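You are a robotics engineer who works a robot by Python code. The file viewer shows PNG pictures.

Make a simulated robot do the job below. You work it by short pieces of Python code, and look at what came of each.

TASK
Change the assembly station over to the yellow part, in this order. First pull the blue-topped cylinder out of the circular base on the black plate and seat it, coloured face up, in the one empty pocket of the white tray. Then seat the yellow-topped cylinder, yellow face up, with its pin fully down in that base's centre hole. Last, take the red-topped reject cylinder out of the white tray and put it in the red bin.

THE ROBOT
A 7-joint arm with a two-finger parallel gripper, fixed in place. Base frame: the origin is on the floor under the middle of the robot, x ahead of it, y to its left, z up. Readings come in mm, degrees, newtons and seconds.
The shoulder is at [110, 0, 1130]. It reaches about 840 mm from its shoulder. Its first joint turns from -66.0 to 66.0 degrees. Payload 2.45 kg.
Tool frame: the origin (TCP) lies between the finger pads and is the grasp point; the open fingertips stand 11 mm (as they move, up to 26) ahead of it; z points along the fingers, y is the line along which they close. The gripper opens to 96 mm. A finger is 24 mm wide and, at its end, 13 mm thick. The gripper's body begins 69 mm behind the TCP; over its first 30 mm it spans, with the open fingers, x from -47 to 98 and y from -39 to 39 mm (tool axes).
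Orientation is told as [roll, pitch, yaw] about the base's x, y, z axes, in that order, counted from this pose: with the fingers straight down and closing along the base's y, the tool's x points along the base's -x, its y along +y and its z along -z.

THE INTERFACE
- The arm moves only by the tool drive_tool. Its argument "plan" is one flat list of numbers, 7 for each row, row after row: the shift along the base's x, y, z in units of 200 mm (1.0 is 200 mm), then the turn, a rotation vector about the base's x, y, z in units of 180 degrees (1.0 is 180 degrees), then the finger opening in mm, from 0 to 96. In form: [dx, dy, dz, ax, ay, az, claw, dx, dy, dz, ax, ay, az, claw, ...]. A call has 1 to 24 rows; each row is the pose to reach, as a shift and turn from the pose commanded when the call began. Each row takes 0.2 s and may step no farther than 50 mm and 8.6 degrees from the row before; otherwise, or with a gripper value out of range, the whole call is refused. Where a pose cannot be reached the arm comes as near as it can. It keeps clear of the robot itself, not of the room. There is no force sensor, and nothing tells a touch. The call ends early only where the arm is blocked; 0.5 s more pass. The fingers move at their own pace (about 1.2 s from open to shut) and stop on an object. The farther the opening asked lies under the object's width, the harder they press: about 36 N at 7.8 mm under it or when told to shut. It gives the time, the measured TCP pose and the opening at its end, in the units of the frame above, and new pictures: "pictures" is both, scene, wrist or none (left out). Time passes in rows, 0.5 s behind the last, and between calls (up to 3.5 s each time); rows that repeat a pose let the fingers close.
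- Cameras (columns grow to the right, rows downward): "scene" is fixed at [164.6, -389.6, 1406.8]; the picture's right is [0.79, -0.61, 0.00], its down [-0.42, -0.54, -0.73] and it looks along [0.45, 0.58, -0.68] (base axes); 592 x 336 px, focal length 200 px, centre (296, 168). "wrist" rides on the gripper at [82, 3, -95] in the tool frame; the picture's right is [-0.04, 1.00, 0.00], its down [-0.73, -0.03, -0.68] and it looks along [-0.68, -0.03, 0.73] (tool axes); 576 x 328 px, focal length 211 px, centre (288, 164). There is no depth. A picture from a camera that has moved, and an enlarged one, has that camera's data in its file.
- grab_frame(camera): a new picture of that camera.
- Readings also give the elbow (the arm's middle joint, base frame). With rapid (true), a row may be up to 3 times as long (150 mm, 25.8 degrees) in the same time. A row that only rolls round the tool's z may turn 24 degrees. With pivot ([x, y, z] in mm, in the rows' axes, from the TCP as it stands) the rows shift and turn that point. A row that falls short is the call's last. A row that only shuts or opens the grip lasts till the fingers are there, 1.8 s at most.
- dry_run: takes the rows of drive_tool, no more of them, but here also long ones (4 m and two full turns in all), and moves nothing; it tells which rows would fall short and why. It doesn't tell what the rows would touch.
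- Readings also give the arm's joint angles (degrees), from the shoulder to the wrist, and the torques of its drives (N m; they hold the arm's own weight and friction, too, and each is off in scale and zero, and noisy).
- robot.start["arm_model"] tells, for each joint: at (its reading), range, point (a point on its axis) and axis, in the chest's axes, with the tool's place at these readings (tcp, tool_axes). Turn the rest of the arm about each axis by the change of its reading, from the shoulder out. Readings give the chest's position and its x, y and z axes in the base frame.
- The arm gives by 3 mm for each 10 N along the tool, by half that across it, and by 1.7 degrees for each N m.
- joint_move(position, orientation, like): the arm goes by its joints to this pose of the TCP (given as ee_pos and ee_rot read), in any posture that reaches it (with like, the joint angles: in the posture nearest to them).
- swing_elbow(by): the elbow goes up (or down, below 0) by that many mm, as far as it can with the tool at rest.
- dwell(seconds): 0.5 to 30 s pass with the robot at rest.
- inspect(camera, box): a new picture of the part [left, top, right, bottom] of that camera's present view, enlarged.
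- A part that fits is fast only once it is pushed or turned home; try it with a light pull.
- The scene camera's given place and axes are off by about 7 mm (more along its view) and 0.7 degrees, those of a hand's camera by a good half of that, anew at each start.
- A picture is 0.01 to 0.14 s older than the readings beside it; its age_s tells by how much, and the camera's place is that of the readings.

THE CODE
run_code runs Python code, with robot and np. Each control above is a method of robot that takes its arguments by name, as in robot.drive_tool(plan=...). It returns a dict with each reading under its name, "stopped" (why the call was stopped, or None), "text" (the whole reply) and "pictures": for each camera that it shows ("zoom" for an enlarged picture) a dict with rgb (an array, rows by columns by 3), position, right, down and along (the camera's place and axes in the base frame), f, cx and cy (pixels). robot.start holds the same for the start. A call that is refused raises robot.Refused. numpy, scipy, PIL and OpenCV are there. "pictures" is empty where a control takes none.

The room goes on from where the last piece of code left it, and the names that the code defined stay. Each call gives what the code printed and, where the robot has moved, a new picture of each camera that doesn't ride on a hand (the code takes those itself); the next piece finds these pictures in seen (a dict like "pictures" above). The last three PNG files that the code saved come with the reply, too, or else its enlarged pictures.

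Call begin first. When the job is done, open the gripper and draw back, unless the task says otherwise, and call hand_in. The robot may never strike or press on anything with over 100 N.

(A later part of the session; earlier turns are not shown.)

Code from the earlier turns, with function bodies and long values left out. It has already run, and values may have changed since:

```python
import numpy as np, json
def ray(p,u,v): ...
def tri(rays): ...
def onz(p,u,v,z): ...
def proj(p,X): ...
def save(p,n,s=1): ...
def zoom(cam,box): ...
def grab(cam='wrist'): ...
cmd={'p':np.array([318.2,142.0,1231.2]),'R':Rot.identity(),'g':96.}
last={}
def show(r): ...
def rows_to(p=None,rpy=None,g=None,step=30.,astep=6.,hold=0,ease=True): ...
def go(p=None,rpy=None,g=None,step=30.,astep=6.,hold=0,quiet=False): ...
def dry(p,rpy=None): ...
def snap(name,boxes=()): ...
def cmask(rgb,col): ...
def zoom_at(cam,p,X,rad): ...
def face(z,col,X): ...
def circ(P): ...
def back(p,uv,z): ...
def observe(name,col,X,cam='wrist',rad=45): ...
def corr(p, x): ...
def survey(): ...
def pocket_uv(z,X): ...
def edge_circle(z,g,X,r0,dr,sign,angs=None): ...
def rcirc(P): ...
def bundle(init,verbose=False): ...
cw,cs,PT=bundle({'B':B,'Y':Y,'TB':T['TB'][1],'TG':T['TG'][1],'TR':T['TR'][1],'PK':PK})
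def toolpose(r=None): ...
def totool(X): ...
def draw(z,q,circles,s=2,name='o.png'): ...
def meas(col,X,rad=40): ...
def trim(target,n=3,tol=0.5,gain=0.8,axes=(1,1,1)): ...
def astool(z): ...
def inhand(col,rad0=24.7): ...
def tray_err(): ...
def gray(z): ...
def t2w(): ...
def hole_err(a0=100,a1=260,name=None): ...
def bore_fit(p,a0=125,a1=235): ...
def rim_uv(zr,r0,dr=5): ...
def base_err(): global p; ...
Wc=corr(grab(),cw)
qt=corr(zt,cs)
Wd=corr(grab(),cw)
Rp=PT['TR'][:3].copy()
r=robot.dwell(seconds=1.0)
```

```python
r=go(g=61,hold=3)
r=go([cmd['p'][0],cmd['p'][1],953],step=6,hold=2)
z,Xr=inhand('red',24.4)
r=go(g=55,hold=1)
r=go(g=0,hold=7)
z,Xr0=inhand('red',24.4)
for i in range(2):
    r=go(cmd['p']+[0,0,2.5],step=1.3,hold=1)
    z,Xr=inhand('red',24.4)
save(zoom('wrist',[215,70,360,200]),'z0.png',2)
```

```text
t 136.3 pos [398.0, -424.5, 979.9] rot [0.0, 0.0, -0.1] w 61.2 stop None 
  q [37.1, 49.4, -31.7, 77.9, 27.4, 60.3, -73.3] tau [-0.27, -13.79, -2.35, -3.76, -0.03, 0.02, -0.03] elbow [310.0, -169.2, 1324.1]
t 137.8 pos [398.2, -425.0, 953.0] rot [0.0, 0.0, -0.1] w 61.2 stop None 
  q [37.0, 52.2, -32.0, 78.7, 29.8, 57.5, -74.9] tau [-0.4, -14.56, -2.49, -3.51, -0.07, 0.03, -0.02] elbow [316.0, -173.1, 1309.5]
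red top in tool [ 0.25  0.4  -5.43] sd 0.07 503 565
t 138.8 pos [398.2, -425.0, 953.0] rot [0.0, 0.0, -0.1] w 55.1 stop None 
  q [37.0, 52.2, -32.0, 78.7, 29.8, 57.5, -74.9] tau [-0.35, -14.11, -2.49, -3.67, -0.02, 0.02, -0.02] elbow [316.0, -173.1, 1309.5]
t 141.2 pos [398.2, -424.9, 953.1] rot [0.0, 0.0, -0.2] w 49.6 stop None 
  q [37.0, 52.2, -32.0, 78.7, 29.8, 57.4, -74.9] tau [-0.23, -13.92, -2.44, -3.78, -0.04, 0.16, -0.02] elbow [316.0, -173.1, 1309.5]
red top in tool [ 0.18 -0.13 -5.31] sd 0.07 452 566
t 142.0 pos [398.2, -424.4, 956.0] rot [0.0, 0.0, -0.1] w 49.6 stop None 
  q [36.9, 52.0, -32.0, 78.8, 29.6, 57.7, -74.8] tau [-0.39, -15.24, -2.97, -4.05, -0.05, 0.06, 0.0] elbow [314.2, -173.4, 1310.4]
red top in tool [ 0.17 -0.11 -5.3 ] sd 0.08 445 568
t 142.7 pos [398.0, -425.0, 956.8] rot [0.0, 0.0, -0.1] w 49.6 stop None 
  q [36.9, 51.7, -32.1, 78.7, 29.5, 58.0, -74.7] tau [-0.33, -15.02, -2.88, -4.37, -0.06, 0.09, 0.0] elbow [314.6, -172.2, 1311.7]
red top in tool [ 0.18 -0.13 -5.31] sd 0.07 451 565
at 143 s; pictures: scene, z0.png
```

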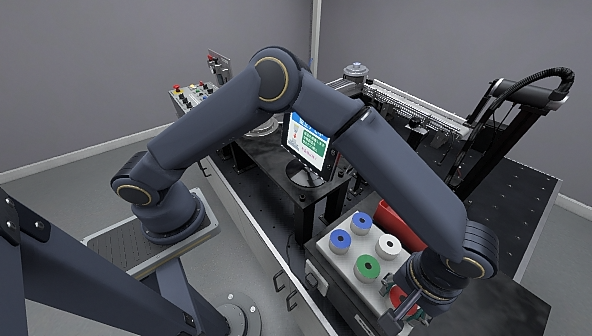

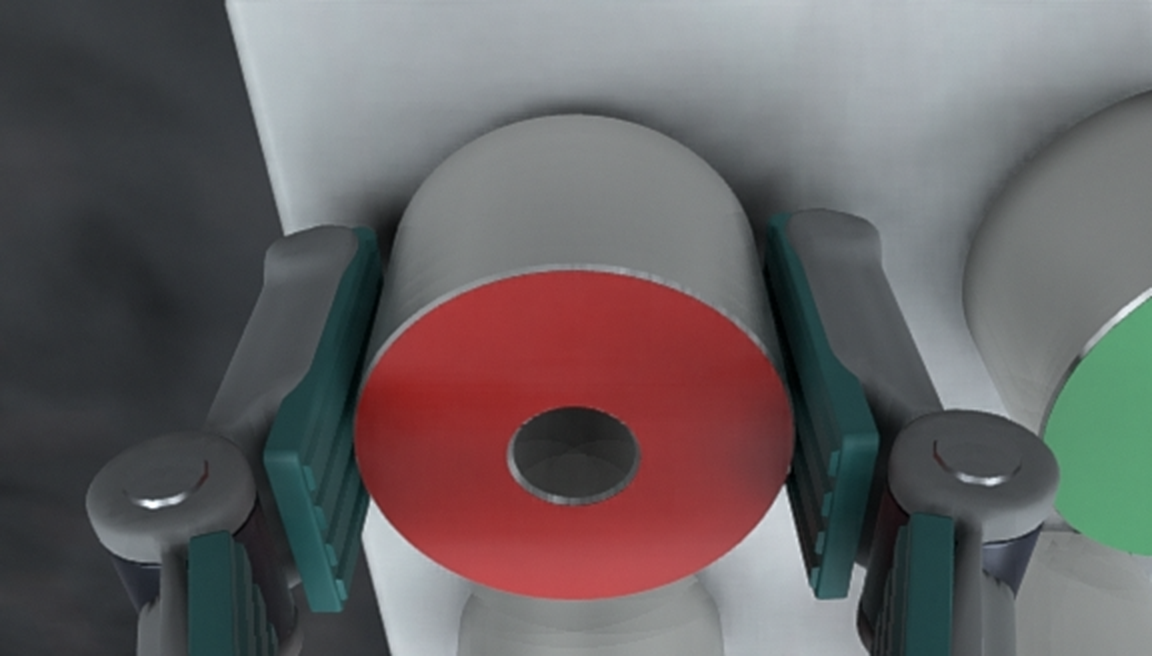

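```python
ok=True
for dz,st in ((6,2),(0,0),(14,3),(30,6),(45,10)):
    if dz: r=go(cmd['p']+[0,0,dz],step=st,hold=1)
    else: r=robot.dwell(seconds=2);last.update(r)
    z,Xr=inhand('red',24.4)
    if np.abs(Xr-Xr0).max()>1.0: ok=False;print('slip');break
save(grab(),'w1.png',2)
```

```text
t 143.6 pos [399.1, -426.0, 963.6] rot [-0.1, 0.0, -0.1] w 49.6 stop None 
  q [36.8, 51.3, -32.3, 78.2, 29.1, 58.8, -74.3] tau [-0.18, -14.52, -2.9, -4.25, -0.06, 0.07, 0.0] elbow [314.0, -172.2, 1313.2]
red top in tool [ 0.21 -0.12 -5.34] sd 0.07 452 569
red top in tool [ 0.17 -0.1  -5.31] sd 0.08 444 567
t 146.9 pos [397.9, -425.1, 977.4] rot [0.0, 0.0, -0.2] w 49.6 stop None 
  q [36.7, 49.9, -32.7, 77.8, 28.4, 60.4, -73.9] tau [-0.3, -15.56, -2.95, -4.38, -0.11, 0.09, 0.01] elbow [306.4, -165.0, 1319.0]
red top in tool [ 0.21 -0.11 -5.37] sd 0.09 440 567
t 148.3 pos [397.2, -425.4, 1008.9] rot [-0.1, 0.0, -0.1] w 49.6 stop None 
  q [36.4, 47.2, -33.5, 76.4, 26.8, 64.2, -72.8] tau [0.03, -14.69, -2.56, -4.61, 0.0, 0.07, -0.05] elbow [304.8, -159.8, 1332.0]
red top in tool [ 0.1  -0.14 -5.14] sd 0.08 444 574
t 149.7 pos [397.6, -423.8, 1051.8] rot [0.0, 0.0, -0.2] w 49.6 stop None 
  q [36.2, 43.9, -34.4, 73.2, 24.7, 70.1, -71.1] tau [-0.24, -14.33, -2.61, -4.91, -0.07, 0.11, 0.01] elbow [293.9, -154.6, 1345.9]
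red top in tool [ 17.44   6.67 -38.73] sd 8.13 873 1034
slip
at 150 s; pictures: scene, w1.png
```

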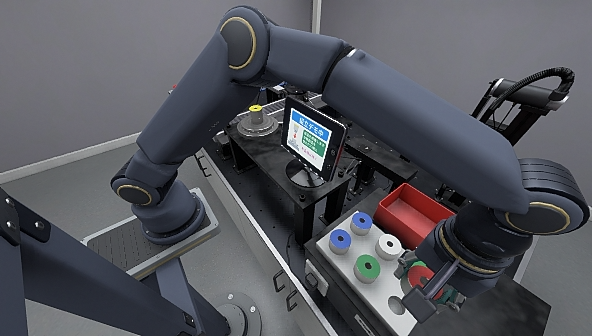

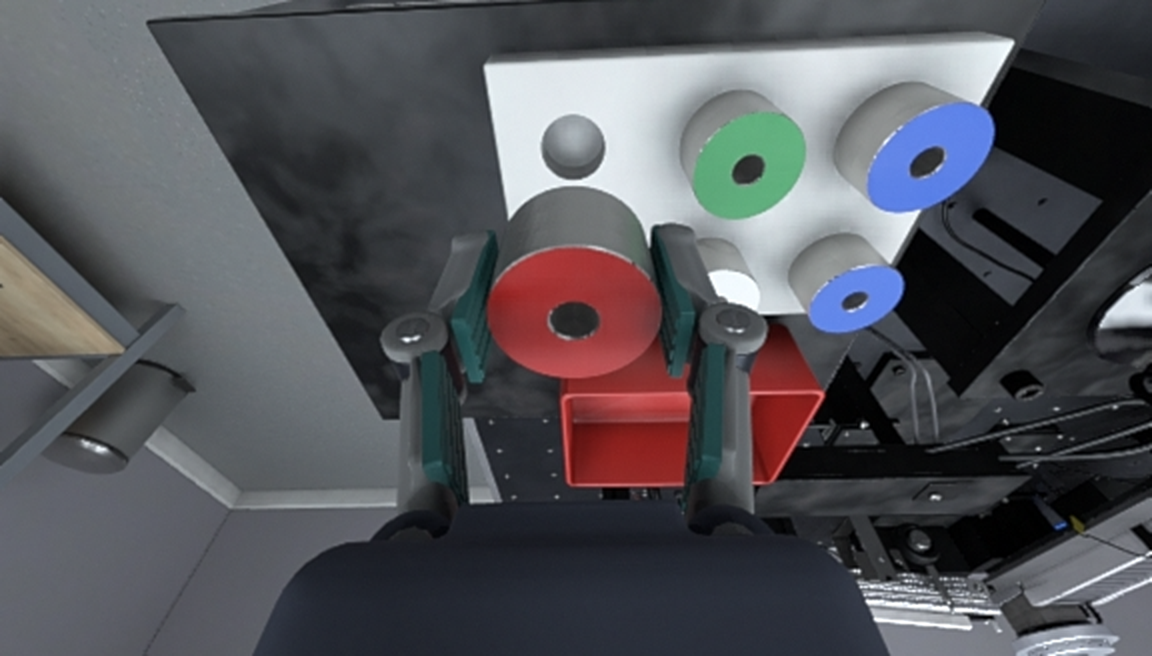

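```python
dry([598,-355,1050]);dry([598,-355,955])
r=go([500,-390,1060],step=15,quiet=True)
r=go([598,-355,1050],step=15,hold=2)
def armgap():
    E=np.array(last['elbow']);Wp=np.array(last['ee_pos'])+[0,0,216];S=np.array([110,0,1130.])
    K=np.array([497,-165,1168.]);out=[]
    for a,b in ((S,E),(E,Wp)):
        t=np.clip((K-a)@(b-a)/((b-a)@(b-a)),0,1);out.append(round(np.linalg.norm(a+t*(b-a)-K)))
    print('link axes to tablet corner',out)
armgap()
save(grab(),'w1.png',2)
```

```text
every row is in reach
every row is in reach
t 153.5 pos [599.0, -355.5, 1050.4] rot [0.0, 0.0, -0.2] w 49.6 stop None 
  q [30.5, 68.0, -30.7, 22.1, 28.3, 92.6, -41.4] tau [-0.23, -18.6, -0.92, -4.24, 0.02, -0.06, -0.06] elbow [367.1, -168.1, 1229.6]
link axes to tablet corner [144, 112]
at 154 s; pictures: scene, w1.png
```

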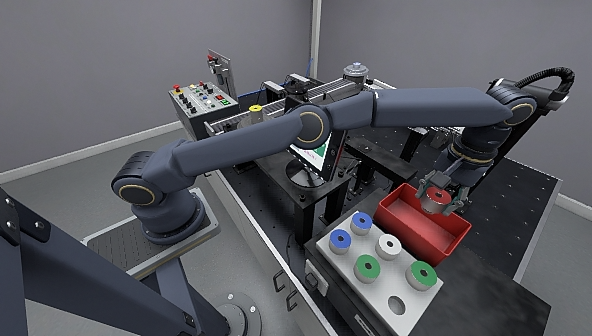

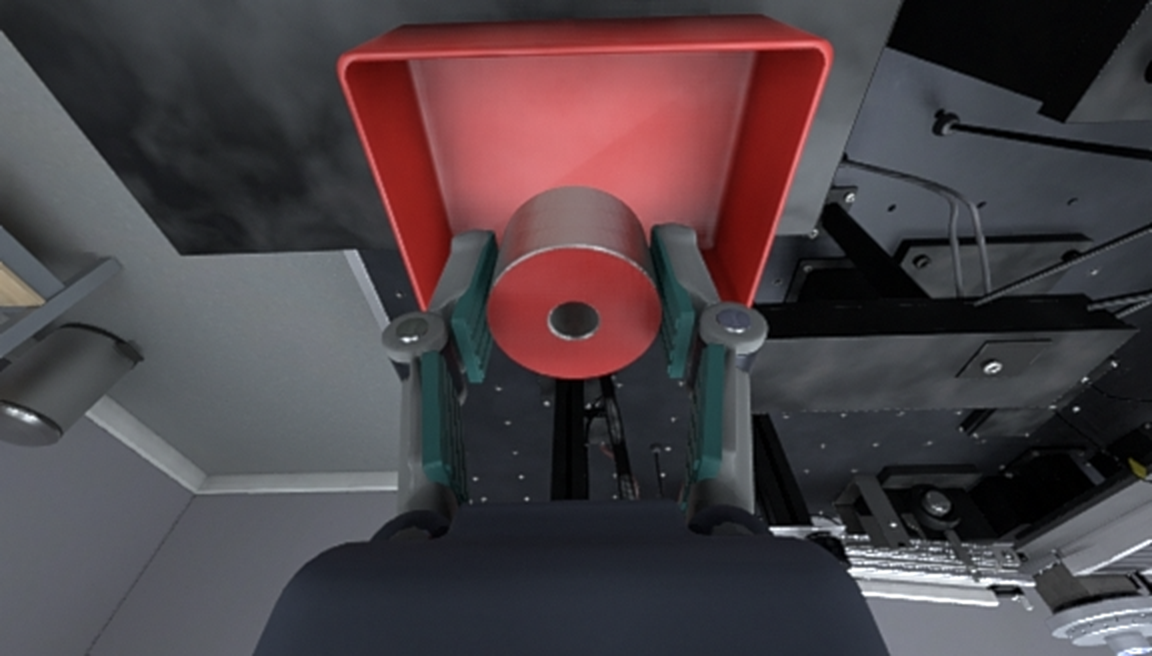

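```python
r=go([592,-365,1015],step=10,hold=1);armgap()
r=go([592,-365,985],step=8,hold=1);armgap()
r=go([592,-365,967],step=5,hold=2);armgap()
save(grab(),'w1.png',2)
save(zoom('scene',[270,80,520,280]),'z1.png',2)
```

```text
t 154.7 pos [591.1, -366.8, 1013.9] rot [0.0, 0.0, -0.2] w 49.6 stop None 
  q [30.0, 68.0, -30.3, 29.7, 28.0, 85.9, -44.3] tau [-0.75, -18.57, -1.55, -4.46, -0.07, -0.01, -0.04] elbow [370.6, -164.7, 1226.4]
link axes to tablet corner [139, 104]
t 155.9 pos [591.9, -365.6, 984.4] rot [0.0, 0.0, -0.1] w 49.6 stop None 
  q [28.9, 68.7, -29.8, 34.6, 27.9, 80.7, -45.4] tau [-0.64, -18.67, -1.69, -4.4, -0.04, -0.04, -0.04] elbow [373.6, -162.2, 1224.1]
link axes to tablet corner [136, 95]
t 157.1 pos [592.0, -366.8, 966.0] rot [0.0, 0.0, -0.1] w 49.6 stop None 
  q [29.0, 70.0, -29.3, 35.5, 28.0, 78.6, -45.7] tau [-0.34, -18.47, -1.83, -4.57, -0.03, 0.02, -0.02] elbow [377.9, -164.0, 1215.9]
link axes to tablet corner [128, 89]
at 157 s; pictures: scene, w1.png, z1.png
```

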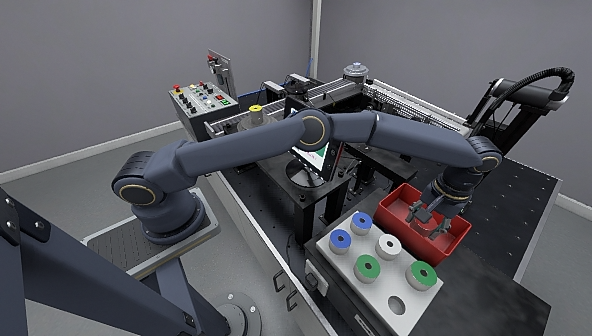

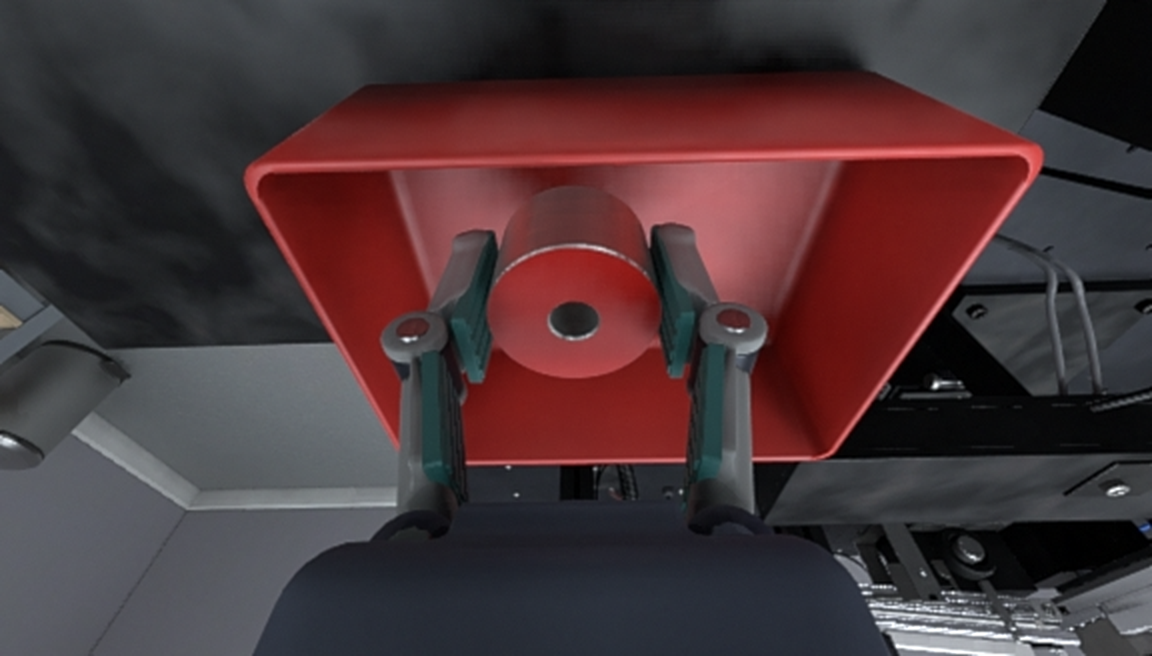

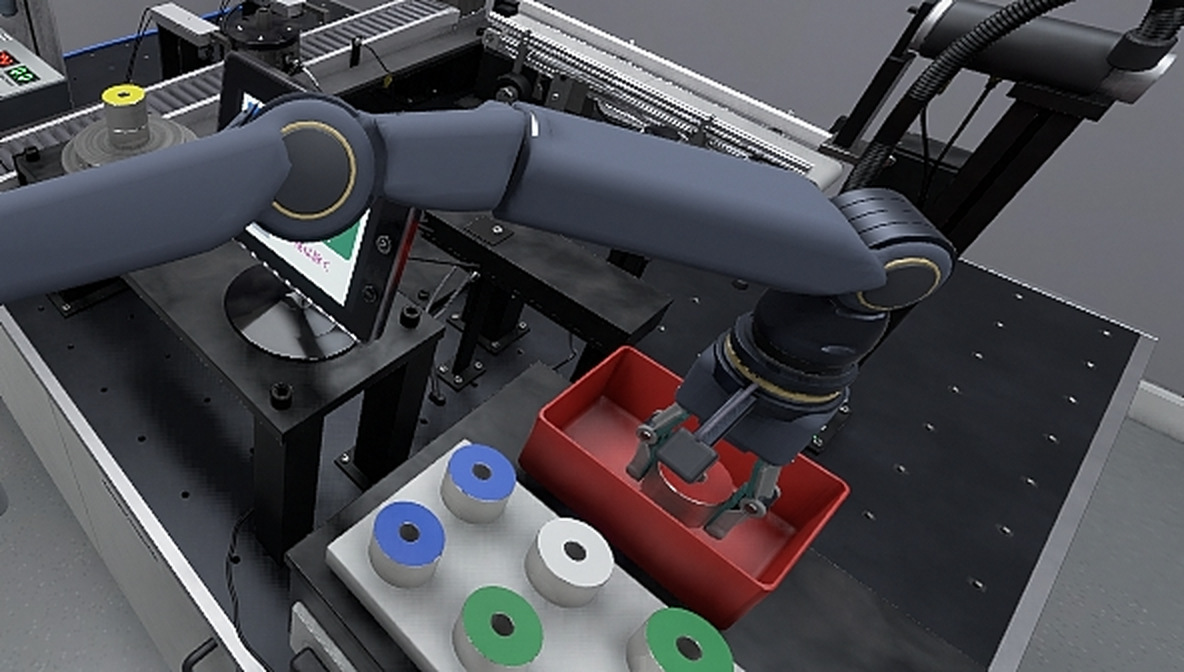

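```python
t0=-18.5
for i in range(10):
    r=go(cmd['p']+[0,0,-2],hold=1,quiet=True)
    tq=r['joint torques'];print(round(cmd['p'][2],1),r['ee_pos'],tq,r['gripper_width'])
    if tq[1]>t0+1.7: print('contact');break
armgap()
save(grab(),'w1.png',2)
```

```text
965.0 [592.0, -366.3, 963.7] [-0.33, -18.03, -1.65, -4.44, -0.02, -0.04, -0.03] 49.6
963.0 [591.3, -366.5, 962.7] [-0.32, -18.07, -1.63, -4.38, -0.02, -0.04, -0.05] 49.6
961.0 [592.3, -366.9, 961.5] [-0.35, -18.05, -1.63, -4.42, -0.02, -0.04, -0.04] 49.6
959.0 [591.5, -366.3, 957.7] [-0.19, -17.99, -1.72, -4.75, 0.0, 0.0, -0.02] 49.6
957.0 [590.9, -366.1, 956.7] [-0.28, -17.74, -1.58, -4.39, -0.01, -0.06, -0.03] 49.6
955.0 [592.6, -366.1, 954.7] [-0.52, -18.67, -1.81, -4.5, -0.04, 0.0, -0.04] 49.6
953.0 [591.6, -366.6, 952.2] [-0.22, -18.25, -1.59, -4.34, 0.02, -0.07, -0.06] 49.6
951.0 [593.3, -365.5, 949.7] [-0.53, -18.0, -1.88, -4.45, -0.06, -0.05, 0.0] 49.6
949.0 [593.3, -365.6, 949.7] [0.89, -13.93, -1.57, -3.46, -0.25, -0.22, -0.08] 49.6
contact
link axes to tablet corner [127, 85]
at 162 s; pictures: scene, w1.png
```

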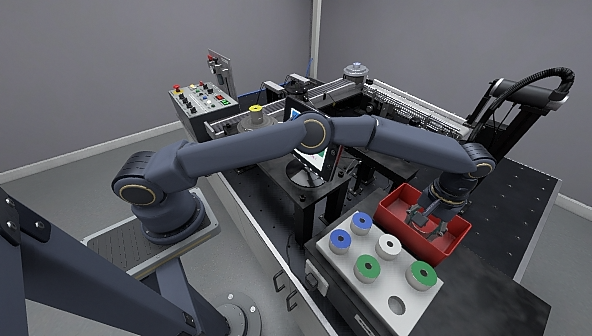

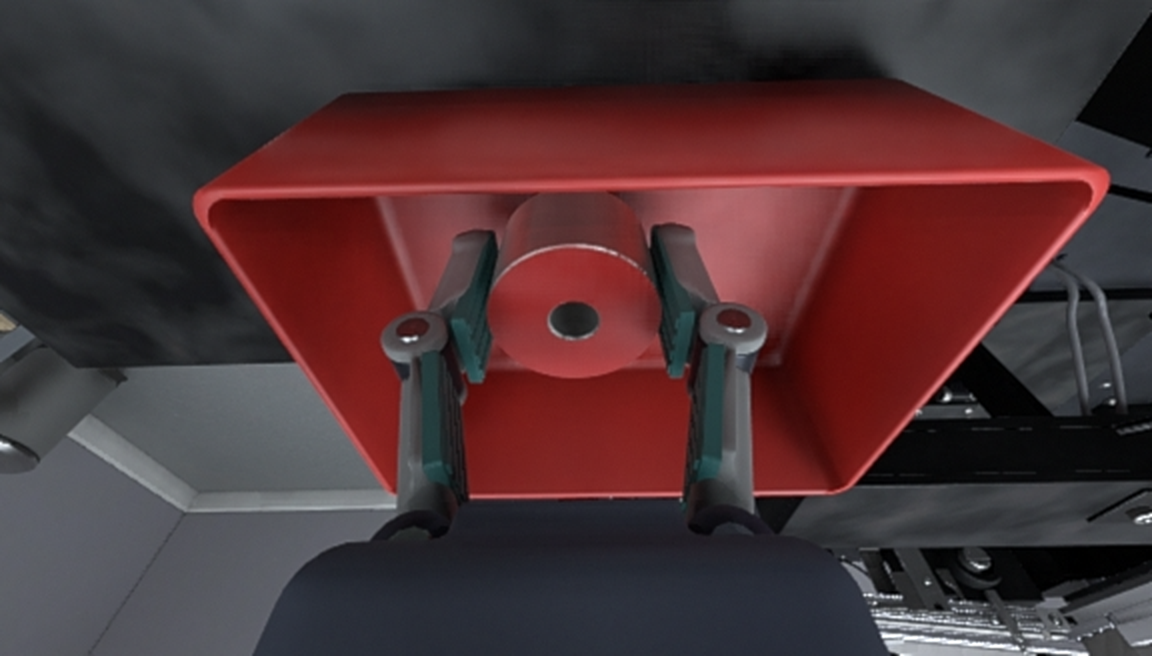

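```python
go(cmd['p']+[0,0,0.7],hold=1,quiet=True)
r=go(g=64,hold=4)
r=go(cmd['p']+[0,0,40],step=7,quiet=True)
r=go([588,-365,1050],step=15,hold=1)
r=go([520,-355,1120],g=96,step=20,hold=3)
save(grab(),'w1.png',2)
r=go([380,-300,1220],step=30,quiet=True)
r=go([330,100,1240],step=40,hold=2)
robot.dwell(seconds=2)
save(zoom('scene',[290,170,490,336]),'z1.png',2)
save(zoom('scene',[200,80,360,200]),'z0.png',2)
```

```text
t 164.2 pos [592.6, -366.1, 948.7] rot [0.0, -0.1, -0.1] w 64.2 stop None 
  q [28.9, 71.2, -28.9, 36.2, 28.1, 76.7, -45.8] tau [-0.29, -16.99, -1.52, -4.14, -0.02, 0.04, -0.02] elbow [377.4, -162.4, 1209.3]
t 167.2 pos [589.3, -366.5, 1049.8] rot [0.0, -0.1, -0.2] w 64.2 stop None 
  q [31.7, 66.9, -28.7, 24.5, 26.2, 91.2, -43.0] tau [-0.06, -16.31, -0.86, -4.47, 0.04, 0.1, -0.01] elbow [360.9, -171.1, 1232.3]
t 168.9 pos [519.4, -354.9, 1119.6] rot [0.0, -0.1, -0.2] w 95.7 stop None 
  q [25.8, 47.2, -34.9, 53.0, 24.9, 85.7, -52.9] tau [-0.16, -13.86, -1.96, -4.55, -0.04, 0.11, 0.03] elbow [330.2, -124.0, 1332.0]
t 173.6 pos [330.2, 98.5, 1241.4] rot [0.0, -0.1, -0.2] w 95.7 stop None 
  q [-17.7, -15.3, 5.0, 108.7, 1.2, 86.5, 22.6] tau [-0.38, -4.14, -0.25, -4.43, 0.08, 0.02, -0.06] elbow [53.0, -14.8, 1450.1]
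at 176 s; pictures: scene, w1.png, z1.png, z0.png
```

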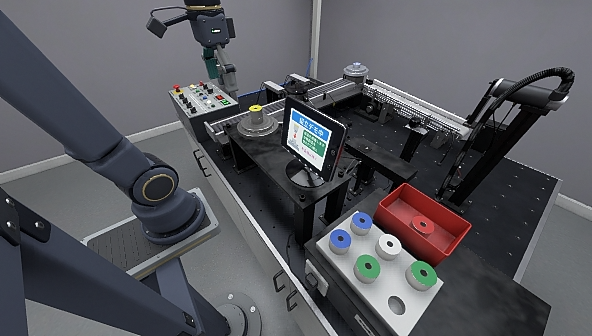

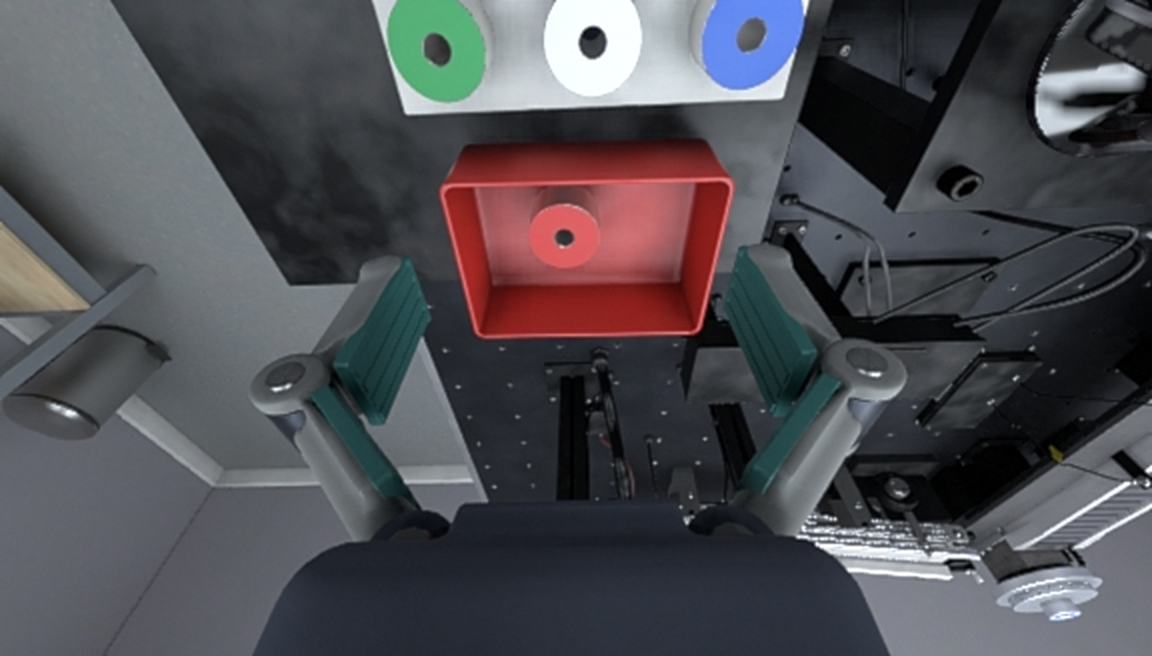

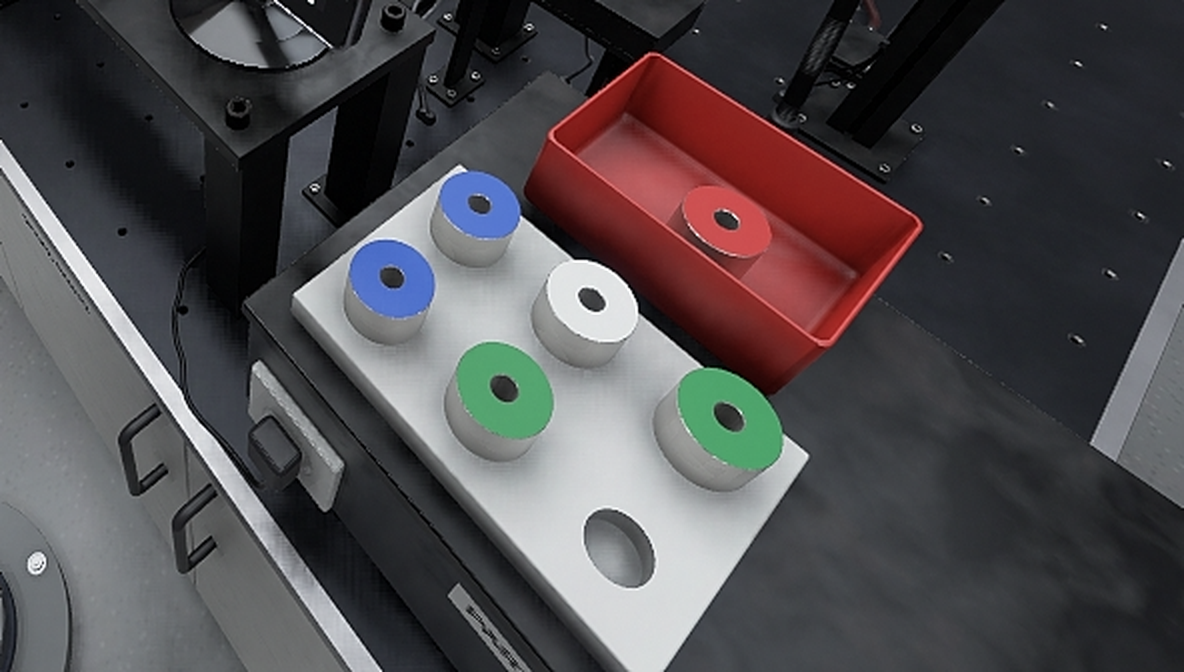

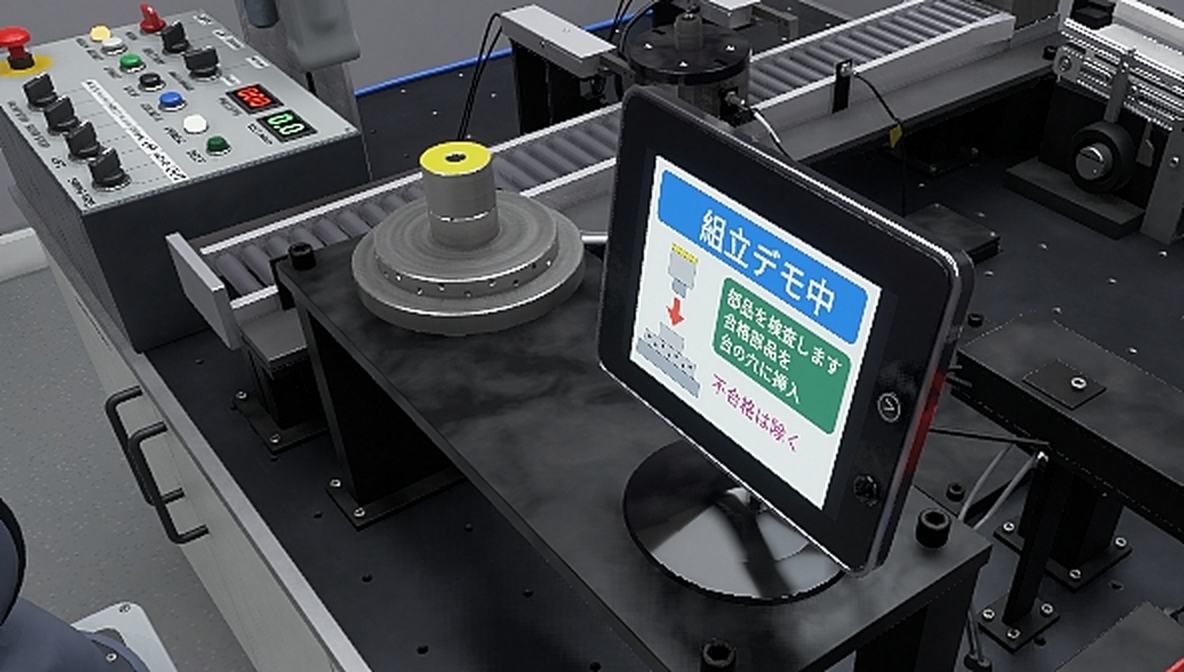

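Request:
hand_in()

```text
Handed in.
```

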